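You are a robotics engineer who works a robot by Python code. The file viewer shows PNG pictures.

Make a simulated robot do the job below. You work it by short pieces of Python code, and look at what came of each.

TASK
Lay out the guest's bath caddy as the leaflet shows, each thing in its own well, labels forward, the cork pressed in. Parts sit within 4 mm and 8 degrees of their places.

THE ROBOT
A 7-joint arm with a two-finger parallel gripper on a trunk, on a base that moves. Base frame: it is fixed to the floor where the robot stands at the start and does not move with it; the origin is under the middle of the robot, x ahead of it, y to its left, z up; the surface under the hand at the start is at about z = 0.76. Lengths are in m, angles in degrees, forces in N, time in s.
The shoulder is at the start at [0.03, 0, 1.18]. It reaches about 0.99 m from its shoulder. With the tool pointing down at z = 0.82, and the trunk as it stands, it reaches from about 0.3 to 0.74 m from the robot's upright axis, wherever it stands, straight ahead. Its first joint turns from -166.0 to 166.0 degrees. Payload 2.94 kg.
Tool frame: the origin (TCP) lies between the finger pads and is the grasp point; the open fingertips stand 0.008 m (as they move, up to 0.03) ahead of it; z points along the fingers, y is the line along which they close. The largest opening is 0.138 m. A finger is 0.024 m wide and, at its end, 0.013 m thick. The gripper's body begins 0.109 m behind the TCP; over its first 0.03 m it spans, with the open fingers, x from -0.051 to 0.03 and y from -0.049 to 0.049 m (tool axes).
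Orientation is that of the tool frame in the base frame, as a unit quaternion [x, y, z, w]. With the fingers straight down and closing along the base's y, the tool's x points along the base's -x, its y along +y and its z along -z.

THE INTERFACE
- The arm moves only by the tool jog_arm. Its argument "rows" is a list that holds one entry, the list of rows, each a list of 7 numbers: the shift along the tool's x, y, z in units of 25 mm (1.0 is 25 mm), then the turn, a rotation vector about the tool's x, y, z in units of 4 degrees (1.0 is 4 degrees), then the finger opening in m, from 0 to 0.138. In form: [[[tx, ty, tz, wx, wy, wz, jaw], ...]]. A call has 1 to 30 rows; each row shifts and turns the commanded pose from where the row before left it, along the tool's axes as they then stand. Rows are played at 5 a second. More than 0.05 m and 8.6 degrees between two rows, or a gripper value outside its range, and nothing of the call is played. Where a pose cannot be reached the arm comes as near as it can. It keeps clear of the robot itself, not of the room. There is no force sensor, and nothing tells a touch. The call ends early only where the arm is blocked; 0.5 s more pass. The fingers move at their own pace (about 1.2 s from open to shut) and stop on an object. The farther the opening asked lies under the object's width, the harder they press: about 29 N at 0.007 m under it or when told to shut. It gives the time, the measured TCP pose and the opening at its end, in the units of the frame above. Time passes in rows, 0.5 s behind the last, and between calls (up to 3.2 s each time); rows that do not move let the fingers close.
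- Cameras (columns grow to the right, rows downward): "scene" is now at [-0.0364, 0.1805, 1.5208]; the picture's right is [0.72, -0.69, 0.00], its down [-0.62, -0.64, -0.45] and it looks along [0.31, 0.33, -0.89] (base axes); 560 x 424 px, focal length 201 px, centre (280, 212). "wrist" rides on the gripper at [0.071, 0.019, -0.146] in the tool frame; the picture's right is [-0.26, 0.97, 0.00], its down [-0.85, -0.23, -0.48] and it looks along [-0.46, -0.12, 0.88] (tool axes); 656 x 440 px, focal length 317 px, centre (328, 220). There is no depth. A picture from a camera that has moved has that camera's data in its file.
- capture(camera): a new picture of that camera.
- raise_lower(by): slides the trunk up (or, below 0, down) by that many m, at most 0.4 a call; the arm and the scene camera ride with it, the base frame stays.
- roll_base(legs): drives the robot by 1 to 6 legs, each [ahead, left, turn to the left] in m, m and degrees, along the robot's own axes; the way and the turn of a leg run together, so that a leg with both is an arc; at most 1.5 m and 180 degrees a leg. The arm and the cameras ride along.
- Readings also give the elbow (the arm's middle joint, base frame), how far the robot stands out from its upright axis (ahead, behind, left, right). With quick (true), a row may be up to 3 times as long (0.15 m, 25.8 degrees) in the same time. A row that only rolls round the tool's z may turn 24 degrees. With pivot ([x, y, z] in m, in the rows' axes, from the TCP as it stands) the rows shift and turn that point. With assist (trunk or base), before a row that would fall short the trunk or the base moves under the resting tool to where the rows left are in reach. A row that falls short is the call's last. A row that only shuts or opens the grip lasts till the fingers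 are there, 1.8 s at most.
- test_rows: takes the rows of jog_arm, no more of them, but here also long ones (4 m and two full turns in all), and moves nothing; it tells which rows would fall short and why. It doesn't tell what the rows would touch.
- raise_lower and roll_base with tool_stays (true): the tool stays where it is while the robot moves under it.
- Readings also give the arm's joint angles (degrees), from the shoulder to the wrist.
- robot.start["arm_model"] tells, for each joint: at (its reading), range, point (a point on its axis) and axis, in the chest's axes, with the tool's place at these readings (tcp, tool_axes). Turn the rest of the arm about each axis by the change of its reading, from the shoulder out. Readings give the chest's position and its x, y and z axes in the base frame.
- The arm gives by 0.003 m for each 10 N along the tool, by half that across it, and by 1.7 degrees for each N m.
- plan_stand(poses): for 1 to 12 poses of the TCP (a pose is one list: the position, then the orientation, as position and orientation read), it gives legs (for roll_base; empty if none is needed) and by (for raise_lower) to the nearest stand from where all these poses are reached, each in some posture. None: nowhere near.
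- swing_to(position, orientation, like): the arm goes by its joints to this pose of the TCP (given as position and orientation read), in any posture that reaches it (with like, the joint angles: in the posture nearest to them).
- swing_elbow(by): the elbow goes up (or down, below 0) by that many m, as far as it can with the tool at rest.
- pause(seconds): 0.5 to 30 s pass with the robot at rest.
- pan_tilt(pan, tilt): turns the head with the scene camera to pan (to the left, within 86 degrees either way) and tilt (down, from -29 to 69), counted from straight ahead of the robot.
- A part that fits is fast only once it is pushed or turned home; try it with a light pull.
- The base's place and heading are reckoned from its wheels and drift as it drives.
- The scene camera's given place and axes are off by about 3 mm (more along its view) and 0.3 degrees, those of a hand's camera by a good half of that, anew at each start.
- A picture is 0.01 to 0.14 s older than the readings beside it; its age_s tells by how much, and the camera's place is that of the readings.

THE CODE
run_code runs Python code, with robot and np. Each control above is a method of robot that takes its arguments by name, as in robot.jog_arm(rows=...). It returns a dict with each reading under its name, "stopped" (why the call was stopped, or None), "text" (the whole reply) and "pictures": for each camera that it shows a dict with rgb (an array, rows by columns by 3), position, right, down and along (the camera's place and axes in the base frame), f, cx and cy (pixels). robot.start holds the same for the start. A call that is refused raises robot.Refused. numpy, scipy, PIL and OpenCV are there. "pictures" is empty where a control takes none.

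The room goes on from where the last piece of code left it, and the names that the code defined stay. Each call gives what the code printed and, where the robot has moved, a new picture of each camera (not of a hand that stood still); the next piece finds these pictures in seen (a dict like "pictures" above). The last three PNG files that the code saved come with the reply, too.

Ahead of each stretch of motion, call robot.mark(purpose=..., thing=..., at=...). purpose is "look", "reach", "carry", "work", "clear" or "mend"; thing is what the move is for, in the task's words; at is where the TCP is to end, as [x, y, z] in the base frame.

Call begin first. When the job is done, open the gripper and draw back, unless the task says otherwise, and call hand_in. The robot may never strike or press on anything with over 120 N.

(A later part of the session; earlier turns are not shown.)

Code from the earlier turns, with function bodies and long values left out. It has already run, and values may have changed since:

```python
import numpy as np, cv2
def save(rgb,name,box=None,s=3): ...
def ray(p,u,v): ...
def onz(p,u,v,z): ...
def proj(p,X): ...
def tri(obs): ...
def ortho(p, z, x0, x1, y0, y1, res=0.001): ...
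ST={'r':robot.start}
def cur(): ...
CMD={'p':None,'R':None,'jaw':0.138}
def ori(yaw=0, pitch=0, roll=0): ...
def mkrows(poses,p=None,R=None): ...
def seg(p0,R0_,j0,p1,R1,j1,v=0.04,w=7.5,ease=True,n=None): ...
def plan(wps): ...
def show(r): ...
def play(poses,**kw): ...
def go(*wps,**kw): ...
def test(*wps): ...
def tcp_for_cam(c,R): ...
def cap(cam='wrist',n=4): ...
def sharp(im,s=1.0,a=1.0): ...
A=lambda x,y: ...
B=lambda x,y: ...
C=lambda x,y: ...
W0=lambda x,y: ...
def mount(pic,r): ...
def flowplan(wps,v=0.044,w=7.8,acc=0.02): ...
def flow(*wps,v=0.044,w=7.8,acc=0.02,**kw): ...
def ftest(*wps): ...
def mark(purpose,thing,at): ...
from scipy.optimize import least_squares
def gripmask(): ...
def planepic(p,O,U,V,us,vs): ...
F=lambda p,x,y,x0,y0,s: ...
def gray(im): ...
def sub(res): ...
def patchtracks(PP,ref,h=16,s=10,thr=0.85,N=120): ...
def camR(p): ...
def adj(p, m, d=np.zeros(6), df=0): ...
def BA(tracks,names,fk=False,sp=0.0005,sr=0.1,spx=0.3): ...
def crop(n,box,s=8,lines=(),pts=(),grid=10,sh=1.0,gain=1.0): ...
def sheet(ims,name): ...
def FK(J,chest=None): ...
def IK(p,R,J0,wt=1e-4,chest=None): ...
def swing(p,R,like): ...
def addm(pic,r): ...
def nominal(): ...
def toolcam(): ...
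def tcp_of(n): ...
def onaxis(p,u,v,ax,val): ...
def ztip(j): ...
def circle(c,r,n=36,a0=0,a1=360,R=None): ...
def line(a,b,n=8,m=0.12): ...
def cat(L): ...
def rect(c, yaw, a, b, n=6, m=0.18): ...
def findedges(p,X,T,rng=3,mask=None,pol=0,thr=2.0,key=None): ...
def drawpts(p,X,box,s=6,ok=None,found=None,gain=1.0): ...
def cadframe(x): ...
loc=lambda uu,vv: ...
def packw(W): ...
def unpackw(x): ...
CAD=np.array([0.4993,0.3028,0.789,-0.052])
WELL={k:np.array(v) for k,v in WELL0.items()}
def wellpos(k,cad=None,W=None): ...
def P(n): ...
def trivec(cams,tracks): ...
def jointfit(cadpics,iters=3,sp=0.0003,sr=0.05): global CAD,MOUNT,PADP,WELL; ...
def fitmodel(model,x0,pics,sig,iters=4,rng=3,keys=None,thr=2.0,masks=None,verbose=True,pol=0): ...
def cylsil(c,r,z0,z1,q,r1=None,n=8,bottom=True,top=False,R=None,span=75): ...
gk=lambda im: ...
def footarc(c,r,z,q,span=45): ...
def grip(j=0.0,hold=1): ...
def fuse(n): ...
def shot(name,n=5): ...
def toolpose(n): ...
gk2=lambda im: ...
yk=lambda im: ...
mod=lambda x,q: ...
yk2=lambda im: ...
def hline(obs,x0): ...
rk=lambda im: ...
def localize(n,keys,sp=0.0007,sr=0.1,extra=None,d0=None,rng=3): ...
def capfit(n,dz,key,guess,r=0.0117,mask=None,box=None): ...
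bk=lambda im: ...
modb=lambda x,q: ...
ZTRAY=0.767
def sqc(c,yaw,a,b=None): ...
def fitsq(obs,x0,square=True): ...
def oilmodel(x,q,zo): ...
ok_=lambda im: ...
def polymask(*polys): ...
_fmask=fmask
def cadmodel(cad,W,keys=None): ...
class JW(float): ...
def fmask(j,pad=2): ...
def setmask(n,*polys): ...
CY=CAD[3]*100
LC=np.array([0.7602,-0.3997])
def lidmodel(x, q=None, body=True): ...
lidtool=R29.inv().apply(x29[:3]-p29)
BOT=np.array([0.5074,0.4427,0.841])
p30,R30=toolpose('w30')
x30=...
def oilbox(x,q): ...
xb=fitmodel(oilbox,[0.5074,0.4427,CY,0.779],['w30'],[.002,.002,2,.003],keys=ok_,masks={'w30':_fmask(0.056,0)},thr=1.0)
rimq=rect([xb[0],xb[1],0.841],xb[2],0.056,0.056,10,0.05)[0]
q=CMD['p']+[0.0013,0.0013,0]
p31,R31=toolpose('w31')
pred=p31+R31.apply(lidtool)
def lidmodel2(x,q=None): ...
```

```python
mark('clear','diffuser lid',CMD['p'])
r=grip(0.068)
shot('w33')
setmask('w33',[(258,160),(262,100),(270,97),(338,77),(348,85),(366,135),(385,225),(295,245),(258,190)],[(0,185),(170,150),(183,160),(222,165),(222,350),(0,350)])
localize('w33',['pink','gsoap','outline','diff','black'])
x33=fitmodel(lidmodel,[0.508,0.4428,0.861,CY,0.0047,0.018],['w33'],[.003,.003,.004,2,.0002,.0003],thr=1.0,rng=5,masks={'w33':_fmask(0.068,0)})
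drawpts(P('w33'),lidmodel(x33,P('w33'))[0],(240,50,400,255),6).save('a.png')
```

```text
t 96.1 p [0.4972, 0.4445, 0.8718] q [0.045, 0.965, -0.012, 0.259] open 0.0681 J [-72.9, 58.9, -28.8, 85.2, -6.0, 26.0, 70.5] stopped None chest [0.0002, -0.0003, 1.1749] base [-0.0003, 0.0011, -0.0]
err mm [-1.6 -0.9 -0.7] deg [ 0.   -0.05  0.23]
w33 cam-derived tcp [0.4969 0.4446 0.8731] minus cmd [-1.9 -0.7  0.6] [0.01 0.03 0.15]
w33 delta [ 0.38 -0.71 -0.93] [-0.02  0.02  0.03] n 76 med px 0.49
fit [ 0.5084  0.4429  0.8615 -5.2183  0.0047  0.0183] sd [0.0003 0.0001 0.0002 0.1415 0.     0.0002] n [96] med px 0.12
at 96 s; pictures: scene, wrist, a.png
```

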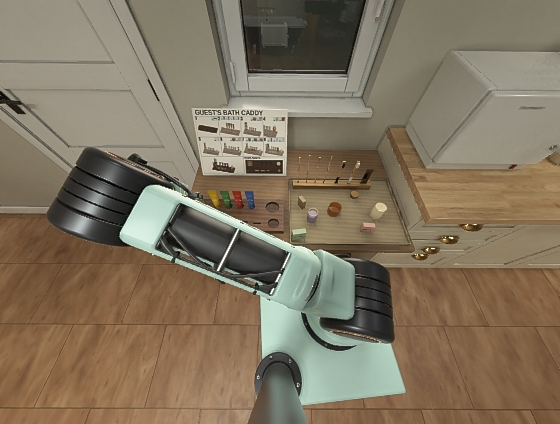

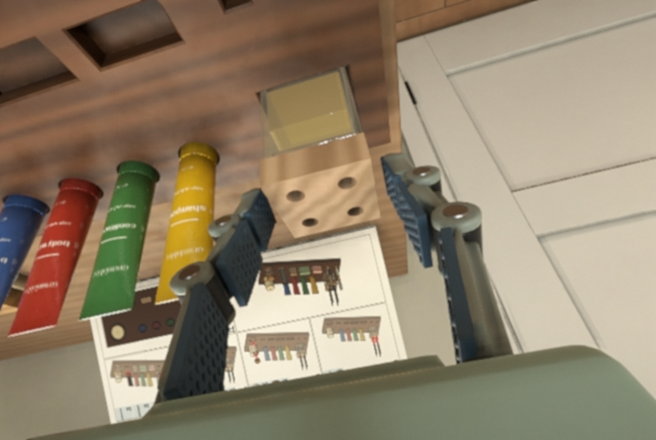

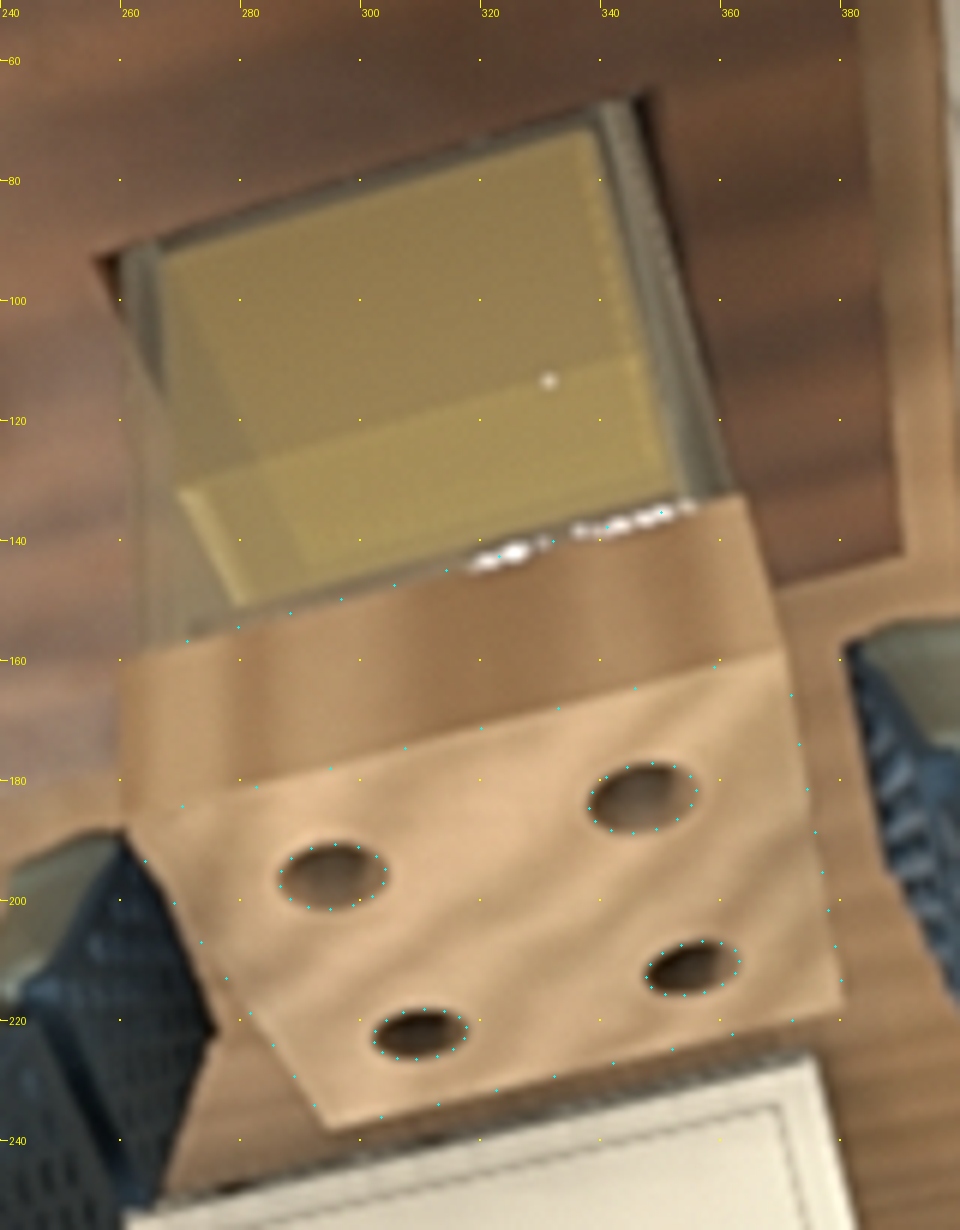

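```python
LID=x33.copy()
sheet([crop('w18',(310,0,415,85),6),crop('w19',(310,0,425,85),6),crop('w0',(70,225,135,285),8)],'a.png')
sheet([crop('w18',(465,125,580,220),6),crop('w18',(500,0,580,45),6),crop('w18',(170,0,265,50),6)],'b.png')
sheet([crop('w3',(250,25,300,85),8),crop('w4',(190,25,240,75),8),crop('w0',(55,280,100,315),8),crop('w20',(310,315,370,380),8)],'c.png')
```

```text
at 96 s; pictures: a.png, b.png, c.png
```

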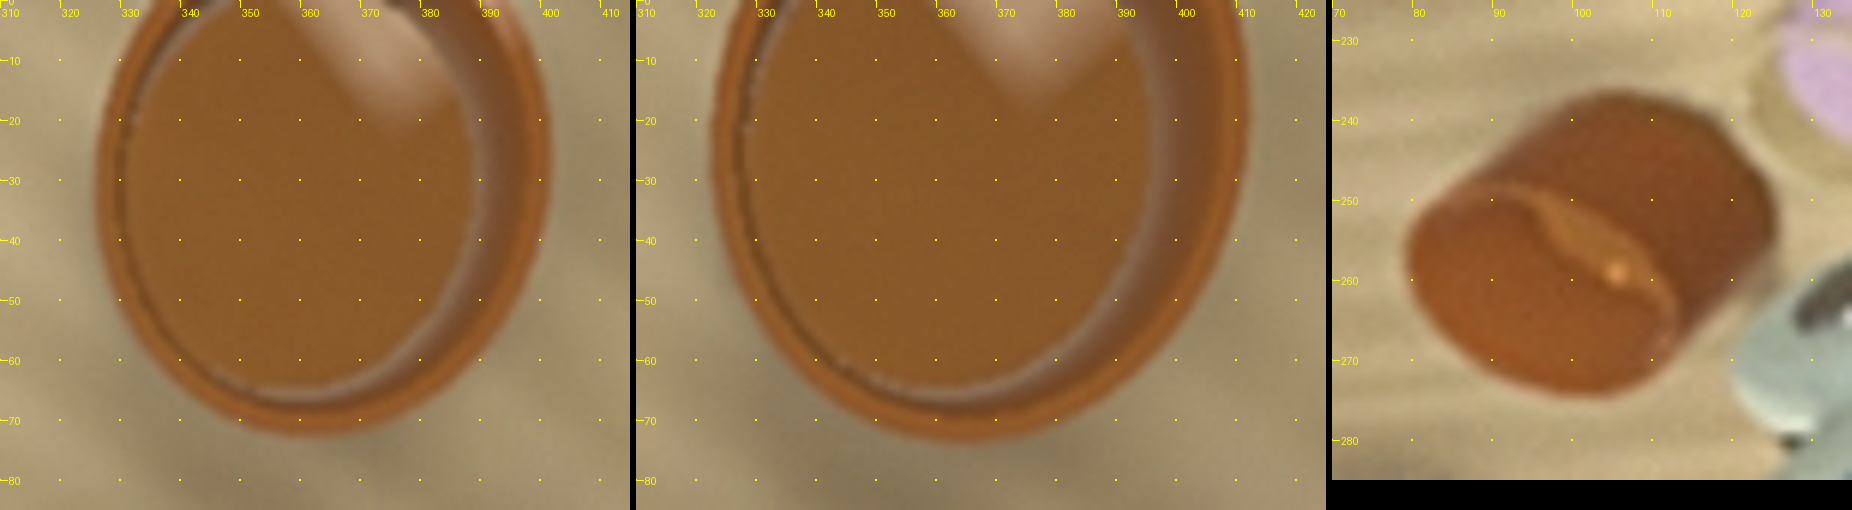

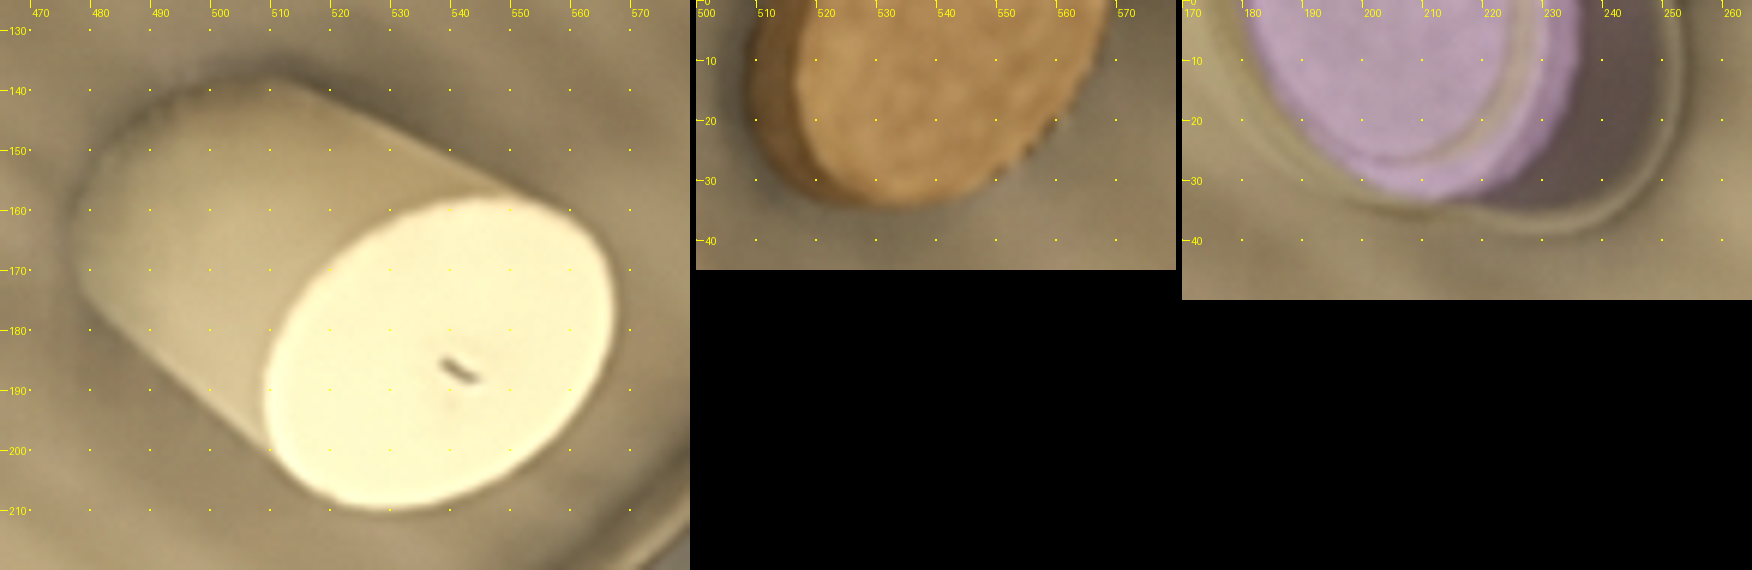

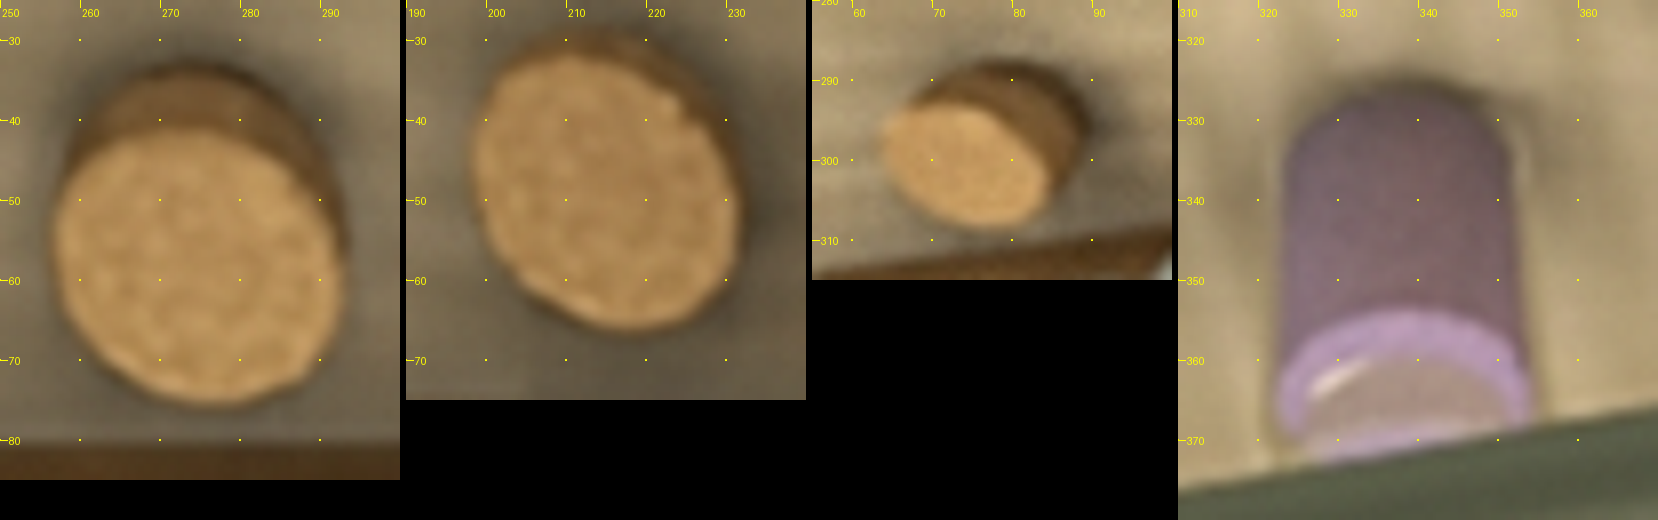

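```python
def montage(model,x,pics,s=5,m=12,gain=1.0):
    ims=[]
    for n in pics:
        X=model(x,P(n))[0];uv=proj(P(n),X);lo=np.clip(uv.min(0)-m,0,[640,420]).astype(int);hi=np.clip(uv.max(0)+m,20,[656,440]).astype(int)
        ims.append(drawpts(P(n),X,(lo[0],lo[1],hi[0],hi[1]),s,gain=gain))
    return ims
g0=tri([(P('w18'),364,29),(P('w0'),96,261.5)]);print(g0)
gm=lambda x,q:cat([circle([x[0],x[1],x[3]],x[2],40)])
GL=fitmodel(gm,[g0[0][0],g0[0][1],0.028,g0[0][2]],['w18','w19','w0','w17'],[.004,.004,.002,.004],keys=lambda im:im[...,1]*1.5)
ims=montage(gm,GL,['w18','w0','w17'])
c0=onz(P('w18'),538,184,0.845);cm=lambda x,q:cylsil(x[:2],x[2],ZTRAY,x[3],q,top=True)
print(tri([(P('w18'),538.5,185),A(1264,645)]))
CA=fitmodel(cm,[c0[0],c0[1],0.023,0.845],['w18','w19'],[.01,.01,.003,.01],rng=4,iters=6)
ims+=montage(cm,CA,['w18'])
k0=tri([(P('w3'),274.7,58.5),(P('w4'),215,49),(P('w0'),74,300.5)])[0]
km=lambda x,q:cylsil(x[:2],x[4],ZTRAY,x[3],q,r1=x[2],top=True,n=4)
CK=fitmodel(km,[k0[0],k0[1],0.019,k0[2],0.017],['w3','w4','w0','w18'],[.003,.003,.002,.003,.002],rng=2)
sheet(ims,'a.png');sheet(montage(km,CK,['w3','w4','w0','w18'],6),'b.png')
```

```text
(array([ 0.4472, -0.156 ,  0.8055]), [array([-0.2,  1.3]), array([0.4, 0.3])])
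fit [ 0.4468 -0.1557  0.028   0.8057] sd [0.0001 0.0001 0.0001 0.0002] n [29, 26, 34, 0] med px 0.34
(array([ 0.412 , -0.3335,  0.8292]), [array([-7.7, -2.7]), array([ 1.3, -0.8])])
fit [ 0.413  -0.3379  0.0232  0.8319] sd [0.0001 0.0002 0.0001 0.0002] n [64, 64] med px 0.3
fit [ 0.5225 -0.2698  0.0184  0.7893  0.0169] sd [0.0001 0.0001 0.0001 0.0003 0.0002] n [56, 56, 51, 32] med px 0.6
at 96 s; pictures: a.png, b.png
```

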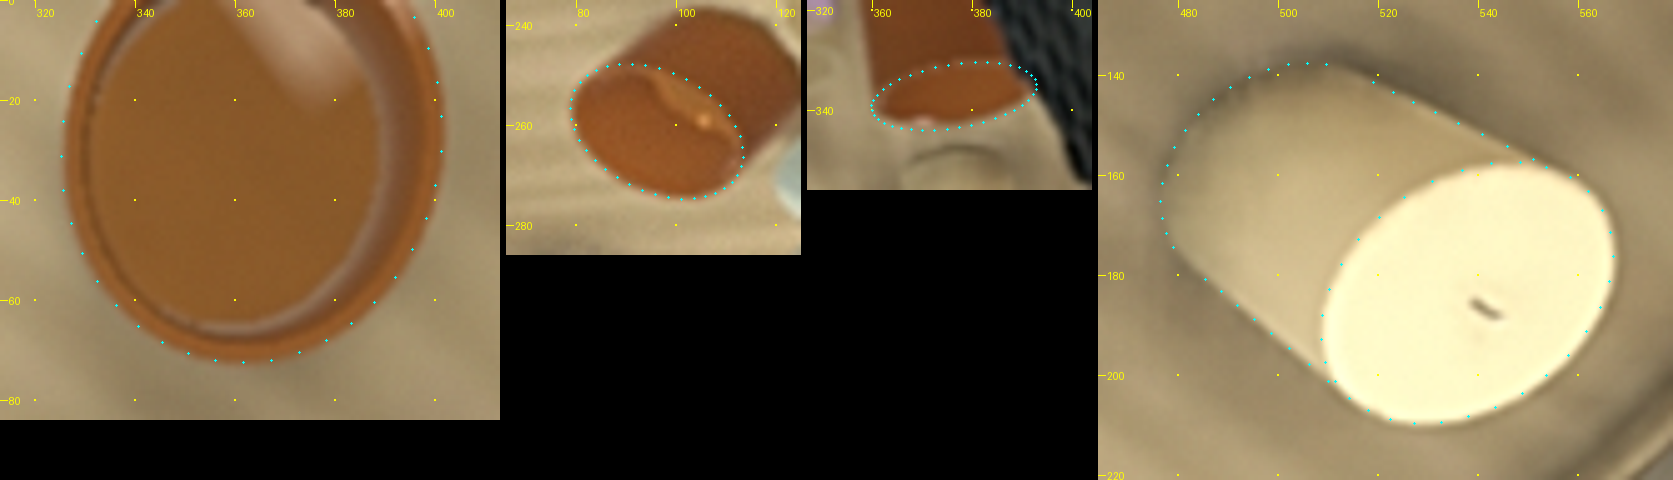

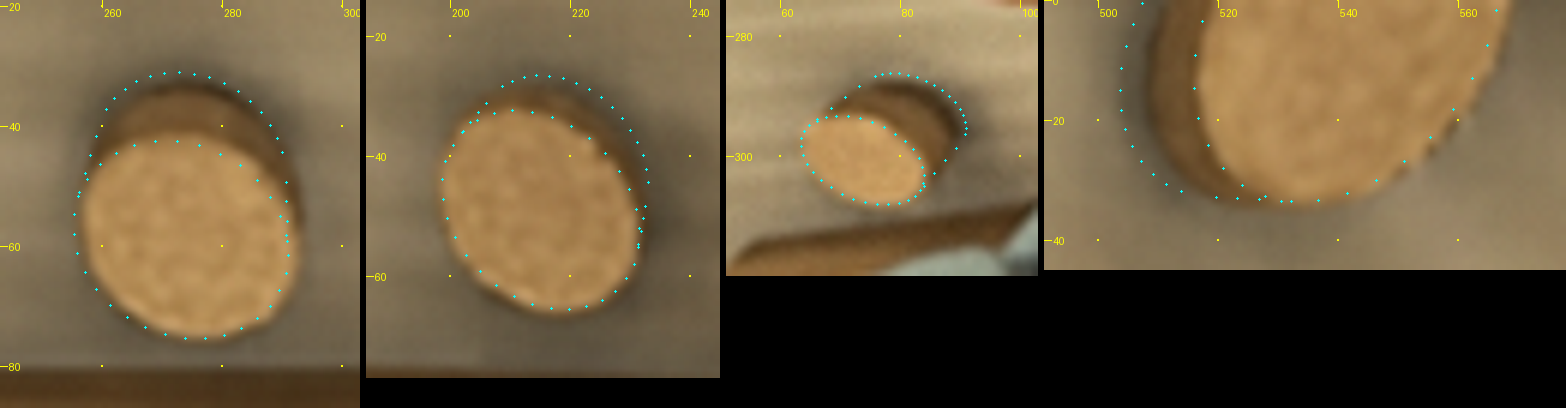

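```python
R5=ori(CY)
gp=np.array([GL[0],GL[1],0.812])
up=CMD['p']+[-0.01,0,0.10]
wp=[dict(p=up,r=0.04),dict(p=[gp[0],gp[1],0.97],R=R5,r=0.08,j=0.08),dict(p=gp+[0,0,0.035])]
rt=ftest(*wp)
if 'every row is in reach' in rt['text']:
    mark('reach','candle glass',gp)
    r=flow(*wp)
    shot('w34')
    GL2=fitmodel(gm,GL,['w34'],[.004,.004,.0003,.0005],keys=lambda im:im[...,1]*1.5)
    sheet(montage(gm,GL2,['w34'],5,25),'a.png')
```

```text
21 rows: every row is in reach
t 100.7 p [0.4468, -0.1556, 0.8468] q [0.046, 0.999, 0.001, 0.0] open 0.0805 J [14.8, 42.1, -6.9, 112.8, 11.0, 25.9, -24.6] stopped None chest [0.0001, -0.0003, 1.1749] base [-0.0003, 0.0011, -0.0]
err mm [ 0.   0.1 -0.2] deg [ 0.11 -0.01 -0.03]
w34 cam-derived tcp [ 0.4466 -0.1564  0.8474] minus cmd [-0.2 -0.7  0.4] [0.15 0.05 0.05]
fit [ 0.4466 -0.1574  0.027   0.8055] sd [0.0002 0.0001 0.0001 0.0005] n [40] med px 0.47
at 101 s; pictures: scene, wrist, a.png
```

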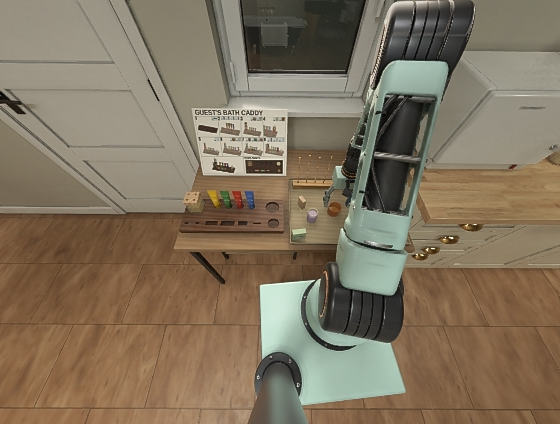

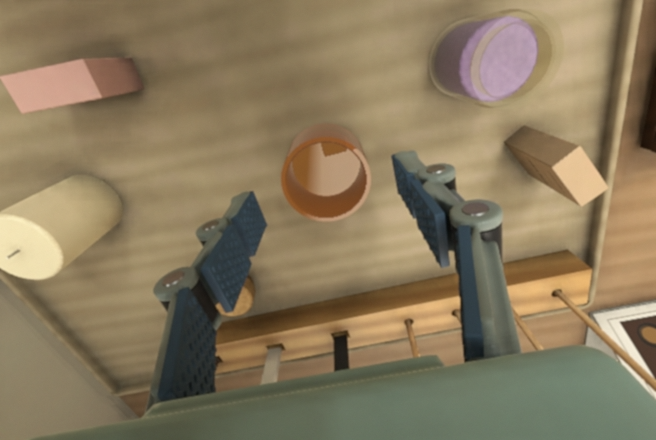

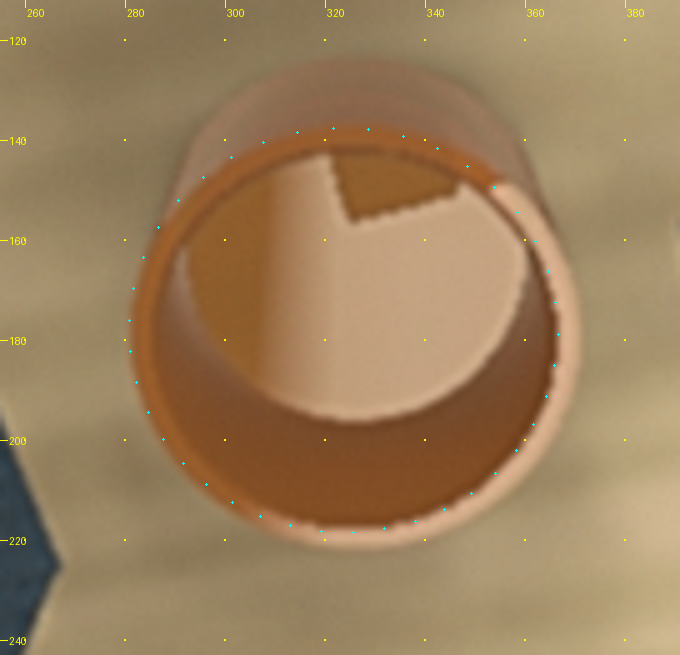

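```python
hk=lambda im:np.clip(im[...,0]-im[...,1],15,34)*4
GL2=fitmodel(gm,GL,['w34'],[.002,.002,.0002,.0005],keys=hk,rng=2)
p34,_=toolpose('w34');off=p34-CMD['p'];print(off)
gp=np.array([GL2[0]-off[0],GL2[1]-off[1],0.812])
r=flow(dict(p=gp,j=0.072,v=0.025))
r=grip(0.0)
shot('w35')
GL3=fitmodel(gm,GL2,['w35'],[.002,.002,.0002,.0005],keys=hk,rng=2)
i1=montage(gm,GL3,['w35'],4,25)
p35,R35=toolpose('w35');bot=R35.inv().apply(np.r_[GL3[:2],ZTRAY]-p35);print('bottom in tool',bot)
wg=wellpos('glass');hov=wg+[0,0,0.010]-R5.apply(bot)
wp=[dict(p=[gp[0],gp[1],0.93],r=0.05),dict(p=[hov[0],hov[1],0.93],r=0.05),dict(p=hov)]
rt=ftest(*wp)
if 0.050<r['opening']<0.058 and 'every row is in reach' in rt['text']:
    mark('carry','candle glass',hov-[0,0,0.023])
    r=flow(*wp)
    shot('w36')
    X,T,lab=cadmodel(CAD,WELL)
    sheet(i1+[drawpts(P('w36'),X,(220,0,480,270),4)],'a.png')
```

```text
fit [ 0.4476 -0.1564  0.0289  0.8059] sd [0.0002 0.0001 0.0001 0.0006] n [34] med px 0.14
[-0.     -0.0002  0.0001]
t 101.8 p [0.4481, -0.1571, 0.8106] q [0.046, 0.999, 0.001, -0.001] open 0.0724 J [16.0, 47.0, -5.7, 111.5, 11.5, 22.2, -25.3] stopped None chest [0.0001, -0.0002, 1.1749] base [-0.0003, 0.0011, -0.0]
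err mm [ 0.4 -0.8 -1.4] deg [ 0.12  0.11 -0.03]
t 102.8 p [0.4482, -0.157, 0.8107] q [0.046, 0.999, 0.002, 0.0] open 0.0556 J [16.0, 47.0, -5.6, 111.6, 11.5, 22.2, -25.3] stopped None chest [0.0002, -0.0003, 1.1749] base [-0.0003, 0.0011, -0.0]
err mm [ 0.5 -0.7 -1.3] deg [ 0.23 -0.01 -0.03]
w35 cam-derived tcp [ 0.4471 -0.1569  0.8118] minus cmd [-0.6 -0.6 -0.2] [ 0.26  0.12 -0.15]
fit [ 0.4479 -0.1574  0.0293  0.8061] sd [0.0003 0.0002 0.0002 0.0006] n [20] med px 0.2
bottom in tool [-0.0004 -0.0008  0.0446]
13 rows: every row is in reach
t 105.8 p [0.4801, 0.1138, 0.8389] q [0.046, 0.999, 0.002, 0.0] open 0.0556 J [-19.6, 44.3, -7.0, 109.0, 11.3, 27.4, 9.8] stopped None chest [0.001, -0.0014, 1.1734] base [-0.0003, 0.0011, -0.0]
err mm [-0.1 -1.3 -2.3] deg [ 0.23 -0.01 -0.03]
w36 cam-derived tcp [0.4796 0.1133 0.8402] minus cmd [-0.6 -1.9 -0.9] [ 0.24  0.14 -0.07]
at 106 s; pictures: scene, wrist, a.png
```

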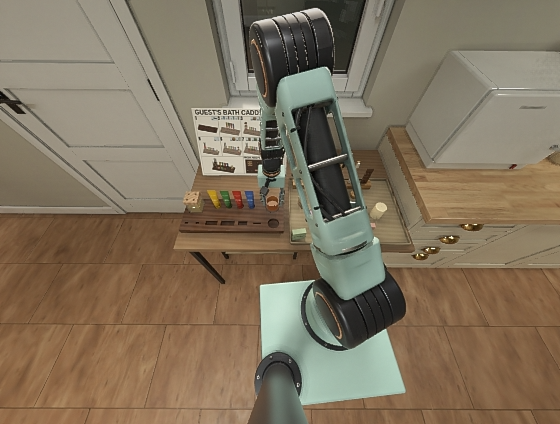

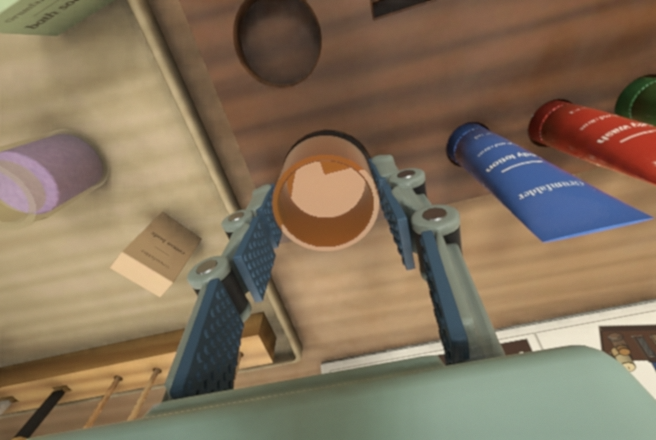

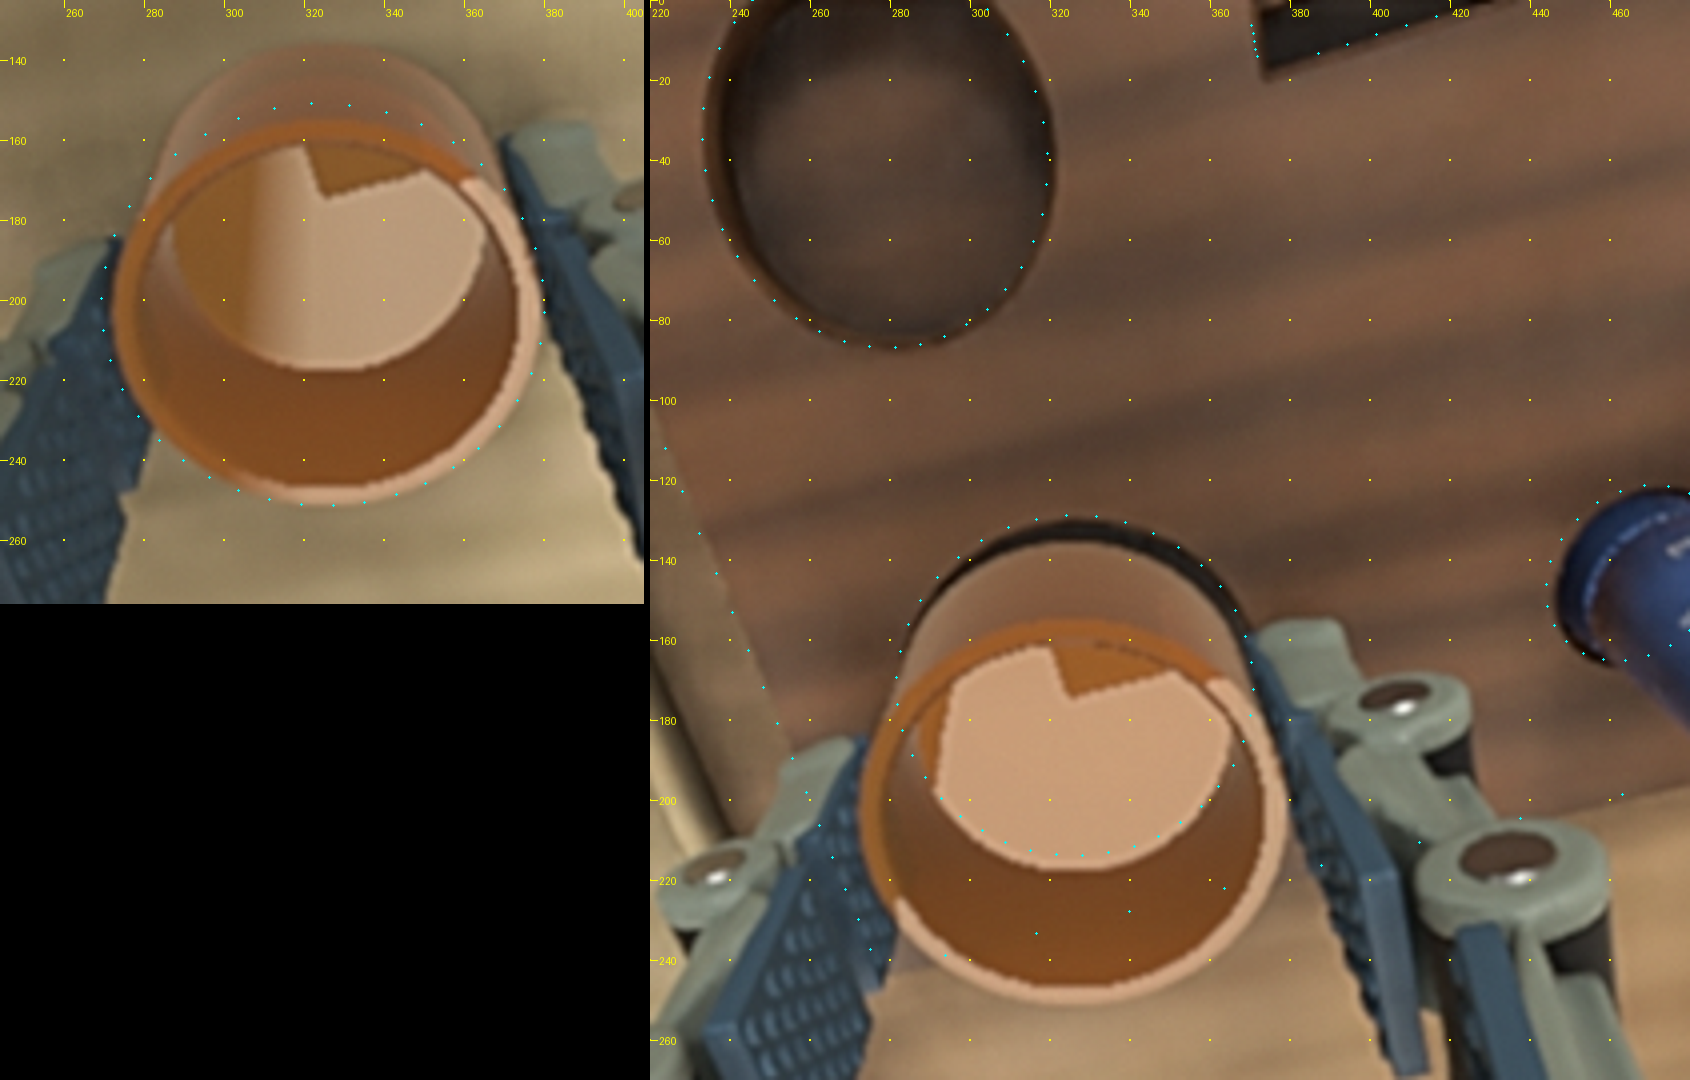

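```python
def fitcirc(n,pts,x0,sig):
    x0=np.array(x0,float);pts=np.array(pts,float)
    def res(x):
        uv=proj(P(n),circle([x[0],x[1],x[3]],x[2],720)[0]);c=uv.mean(0);o=[]
        for p in pts:
            d=np.linalg.norm(uv-p,axis=1);k=d.argmin();t=uv[(k+1)%720]-uv[k-1];nr=np.array([t[1],-t[0]])/np.linalg.norm(t);o.append((uv[k]-p)@nr/0.4)
        return np.r_[o,(x-x0)/sig]
    s=least_squares(res,x0,x_scale=0.001,diff_step=1e-5);print('circle',np.round(s.x,4),'res px',np.round(s.fun[:len(pts)]*0.4,1));return s.x
setmask('w36',[(280,175),(290,150),(310,135),(326,132.5),(345,136),(362,148),(382,190),(380,240),(326,256),(270,230)],[(450,135),(470,127),(656,190),(656,250),(530,250),(455,165)],[(535,110),(656,100),(656,190),(540,150)])
localize('w36',['jar','glass','comb','blue','outline'])
p36,R36=toolpose('w36');print('tool-cmd',p36-CMD['p'])
zt=p36[2]-(p35[2]-0.8057)
g36=fitcirc('w36',[(272.3,203),(379.5,202),(326,154.3),(326,251)],[0.48,0.114,0.028,zt],[.01,.01,.0002,.001])
print('well-glass',np.round((wg[:2]-g36[:2])*1e3,1),'bottom above caddy',g36[3]-(0.8057-ZTRAY)-CAD[2])
X,T,lab=cadmodel(CAD,WELL)
drawpts(P('w36'),np.vstack([X,circle([g36[0],g36[1],g36[3]],g36[2],60)[0],circle([g36[0],g36[1],g36[3]-0.039],g36[2],60)[0]]),(220,0,480,270),4).save('a.png')
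```

```text
w36 delta [-0.59 -0.6  -1.27] [-0.03  0.02 -0.23] n 83 med px 0.37
tool-cmd [-0.001  -0.0019 -0.0022]
circle [0.4801 0.1129 0.0282 0.834 ] res px [ 0.2  0.2 -0.   0. ]
well-glass [0.4 1.3] bottom above caddy 0.008656241343202753
at 106 s; pictures: a.png
```

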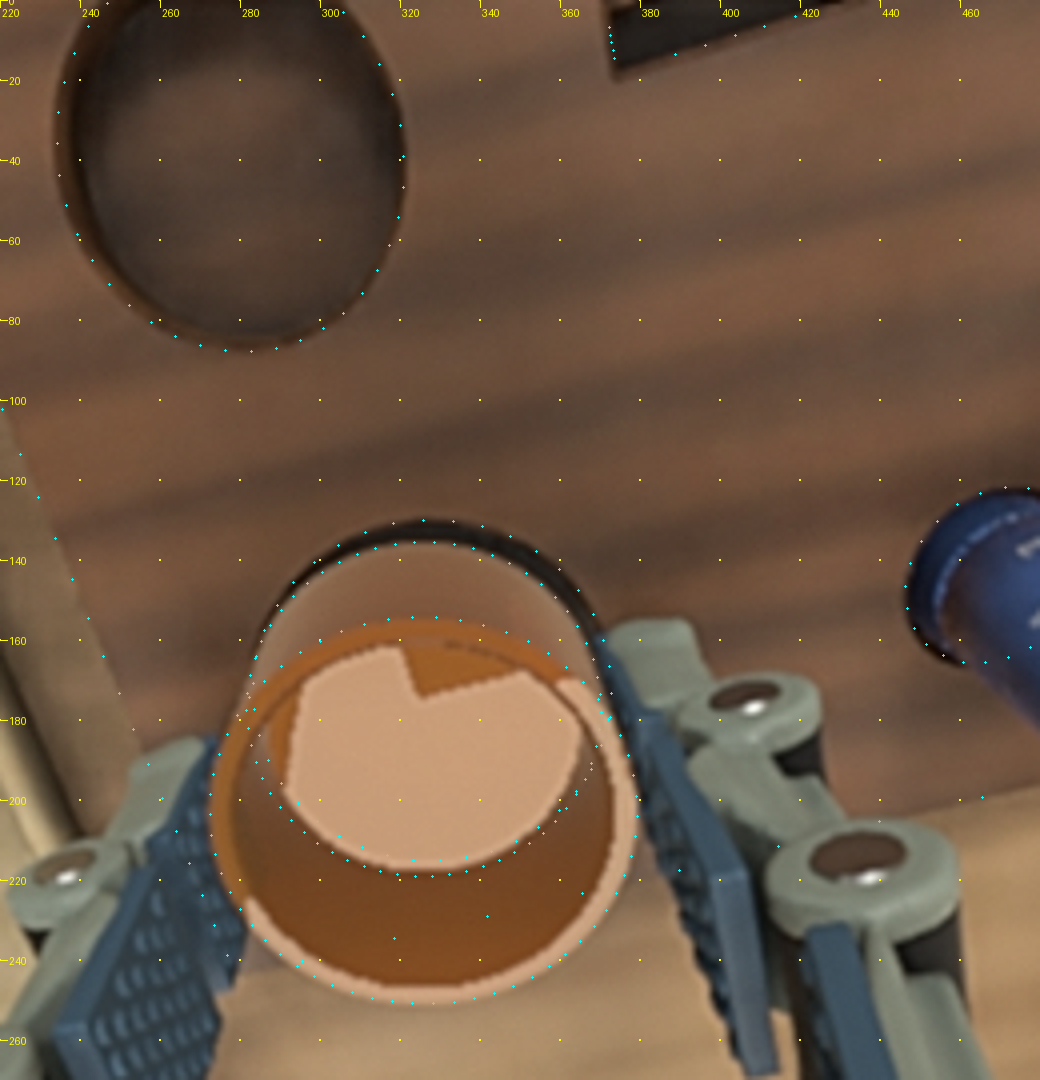

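```python
q=CMD['p']+[0.0004,0.0013,0]
r=flow(dict(p=q-[0,0,0.003],v=0.010,r=0.002),dict(p=q-[0,0,0.0222],v=0.010))
shot('w37')
dzerr=ST['r']['position'][2]-CMD['p'][2],tcp_of('w37')[0][2]-CMD['p'][2];print(dzerr)
i1=crop('w37',(220,0,480,270),3)
if np.mean(dzerr)<0.003:
    gp=np.array([CA[0],CA[1],0.838]);up=CMD['p']+[0,0,0.08]
    mark('clear','candle glass',up)
    r=grip(0.072)
    shot('w38')
    wp=[dict(p=up+[0,0,0.02],r=0.05),dict(p=[gp[0],gp[1],0.93],r=0.05,j=0.07),dict(p=gp+[0,0,0.045])]
    rt=ftest(*wp)
    mark('reach','candle',gp)
    r=flow(*wp)
    shot('w39')
    CA2=fitmodel(cm,CA,['w39','w18'],[.004,.004,.001,.003])
    sheet([i1,crop('w38',(220,0,480,270),3)]+montage(cm,CA2,['w39'],4,25),'a.png')
```

```text
t 106.8 p [0.4806, 0.1166, 0.8191] q [0.046, 0.999, 0.001, 0.0] open 0.0556 J [-19.5, 48.3, -6.5, 107.7, 12.2, 24.7, 9.3] stopped None chest [0.0007, 0.0007, 1.1803] base [-0.0003, 0.0011, -0.0]
err mm [-0.   0.2  0.1] deg [ 0.11 -0.01 -0.03]
w37 cam-derived tcp [0.48   0.1149 0.8187] minus cmd [-0.6 -1.5 -0.2] [0.18 0.16 0.01]
(np.float64(0.00012102844271821844), np.float64(-3.688493346454269e-05))
t 107.6 p [0.4806, 0.1166, 0.8191] q [0.046, 0.999, 0.002, 0.0] open 0.0717 J [-19.5, 48.3, -6.4, 107.7, 12.2, 24.7, 9.3] stopped None chest [0.0006, 0.0007, 1.1803] base [-0.0003, 0.0011, -0.0]
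err mm [-0.   0.2  0.1] deg [ 0.23 -0.01 -0.03]
w38 cam-derived tcp [0.48   0.1149 0.8186] minus cmd [-0.6 -1.6 -0.3] [0.21 0.14 0.01]
16 rows: every row is in reach
t 111.2 p [0.4145, -0.3383, 0.8808] q [0.043, 0.999, 0.002, 0.0] open 0.0695 J [35.6, 44.8, -7.9, 98.8, 9.4, 37.4, -43.6] stopped None chest [0.0006, 0.0007, 1.1803] base [-0.0003, 0.0011, -0.0]
err mm [ 1.5 -0.4 -2.2] deg [ 0.23 -0.01  0.32]
w39 cam-derived tcp [ 0.4136 -0.3385  0.8833] minus cmd [ 0.6 -0.6  0.3] [0.31 0.03 0.14]
fit [ 0.4134 -0.3357  0.0227  0.8352] sd [0.0001 0.0001 0.     0.0002] n [64, 64] med px 0.42
at 111 s; pictures: scene, wrist
```

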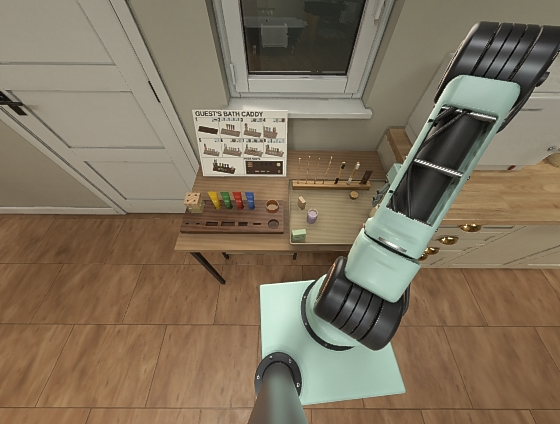

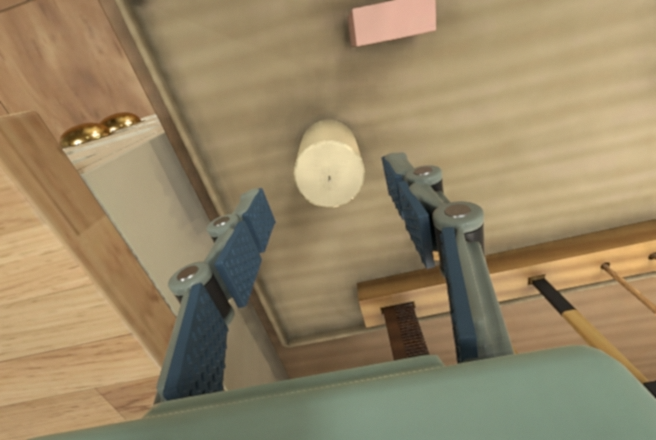

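```python
setmask('w38',[(280,175),(290,150),(310,139),(326,137),(345,140),(362,152),(382,190),(380,240),(326,256),(270,230)],[(470,150),(490,145),(656,200),(656,300),(560,300),(470,185)],[(555,125),(656,110),(656,200),(560,170)])
localize('w38',['jar','glass','comb','blue','outline'])
CA3=fitmodel(cm,CA2,['w39'],[.004,.004,.0003,.001])
sheet([crop('w38',(250,110,410,270),5)]+montage(cm,CA3,['w39'],5,25),'a.png')
```

```text
w38 delta [-0.54 -0.25 -1.89] [-0.02 -0.01 -0.19] n 75 med px 0.49
fit [ 0.4143 -0.336   0.0229  0.833 ] sd [0.0002 0.0001 0.0001 0.0006] n [64] med px 0.33
at 111 s; pictures: a.png
```

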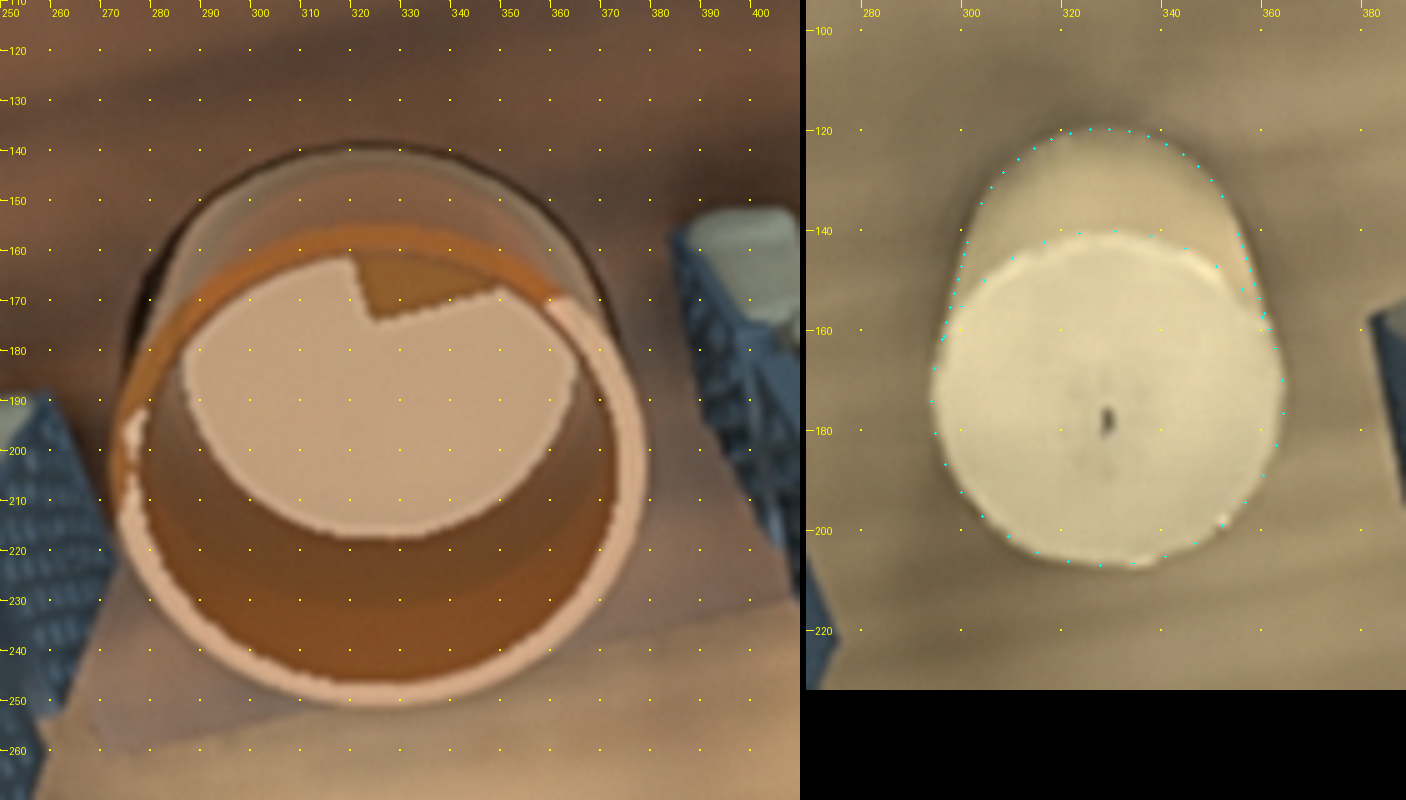

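```python
G38=fitcirc('w38',[(272,203),(379.3,202),(326,154.3),(326,251)],[0.4805,0.1142,0.028,0.812],[.01,.01,.0002,.002])
fl=fitcirc('w38',[(286.5,183),(365.5,182),(326,217.5)],[G38[0],G38[1],0.025,0.777],[.0001,.0001,.003,.01])
p39,_=toolpose('w39');off=p39-CMD['p'];print(off)
gp=np.array([CA3[0]-off[0],CA3[1]-off[1],0.839])
r=flow(dict(p=gp,j=0.062,v=0.025))
r=grip(0.0)
shot('w40')
CA4=fitmodel(cm,CA3,['w40'],[.003,.003,.0002,.0007],rng=2)
i1=montage(cm,CA4,['w40'],4,25)
p40,R40=toolpose('w40');bot=R40.inv().apply(np.r_[CA4[:2],ZTRAY]-p40);print('bottom in tool',bot)
hov=np.r_[G38[:2],0.812+0.008]-R5.apply(bot)
wp=[dict(p=[gp[0],gp[1],0.945],r=0.05),dict(p=[hov[0],hov[1],0.945],r=0.04),dict(p=hov)]
rt=ftest(*wp)
if 0.040<r['opening']<0.048 and 'every row is in reach' in rt['text']:
    mark('carry','candle',hov-[0,0,0.043])
    r=flow(*wp)
    shot('w41')
    X,T,lab=cadmodel(CAD,WELL)
    sheet(i1+[drawpts(P('w41'),X,(220,0,480,270),4)],'a.png')
```

```text
circle [0.4802 0.1153 0.0281 0.8131] res px [ 0.2  0.2 -0.1 -0.1]
circle [0.4802 0.1153 0.0246 0.7785] res px [-0.1  0.1  0. ]
[ 0.0006 -0.0003 -0.0006]
t 112.5 p [0.4142, -0.3359, 0.8384] q [0.045, 0.999, 0.003, -0.001] open 0.0616 J [36.1, 49.8, -6.9, 98.3, 10.0, 32.8, -43.8] stopped None chest [0.0006, 0.0007, 1.1803] base [-0.0003, 0.0011, -0.0]
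err mm [ 0.6 -0.2 -0.6] deg [0.35 0.1  0.09]
t 113.5 p [0.414, -0.336, 0.8381] q [0.045, 0.999, 0.003, -0.001] open 0.0453 J [36.1, 49.8, -6.8, 98.3, 10.0, 32.8, -43.8] stopped None chest [0.0006, 0.0007, 1.1803] base [-0.0003, 0.0011, -0.0]
err mm [ 0.4 -0.3 -0.9] deg [0.35 0.1  0.09]
w40 cam-derived tcp [ 0.4134 -0.3352  0.8384] minus cmd [-0.2  0.5 -0.6] [0.27 0.05 0.08]
fit [ 0.4146 -0.3362  0.023   0.8332] sd [0.0001 0.0001 0.0001 0.0003] n [47] med px 0.22
bottom in tool [-0.0011 -0.0008  0.0716]
16 rows: every row is in reach
t 117.1 p [0.4802, 0.1166, 0.8908] q [0.045, 0.999, 0.003, -0.001] open 0.0453 J [-19.3, 38.4, -6.2, 109.9, 7.9, 32.1, 12.9] stopped None chest [0.0007, 0.0008, 1.1801] base [-0.0003, 0.0011, -0.0]
err mm [ 1.   0.4 -0.8] deg [0.35 0.1  0.09]
w41 cam-derived tcp [0.4782 0.1163 0.8906] minus cmd [-1.   0.2 -0.9] [0.39 0.02 0.01]
at 117 s; pictures: scene, wrist, a.png
```

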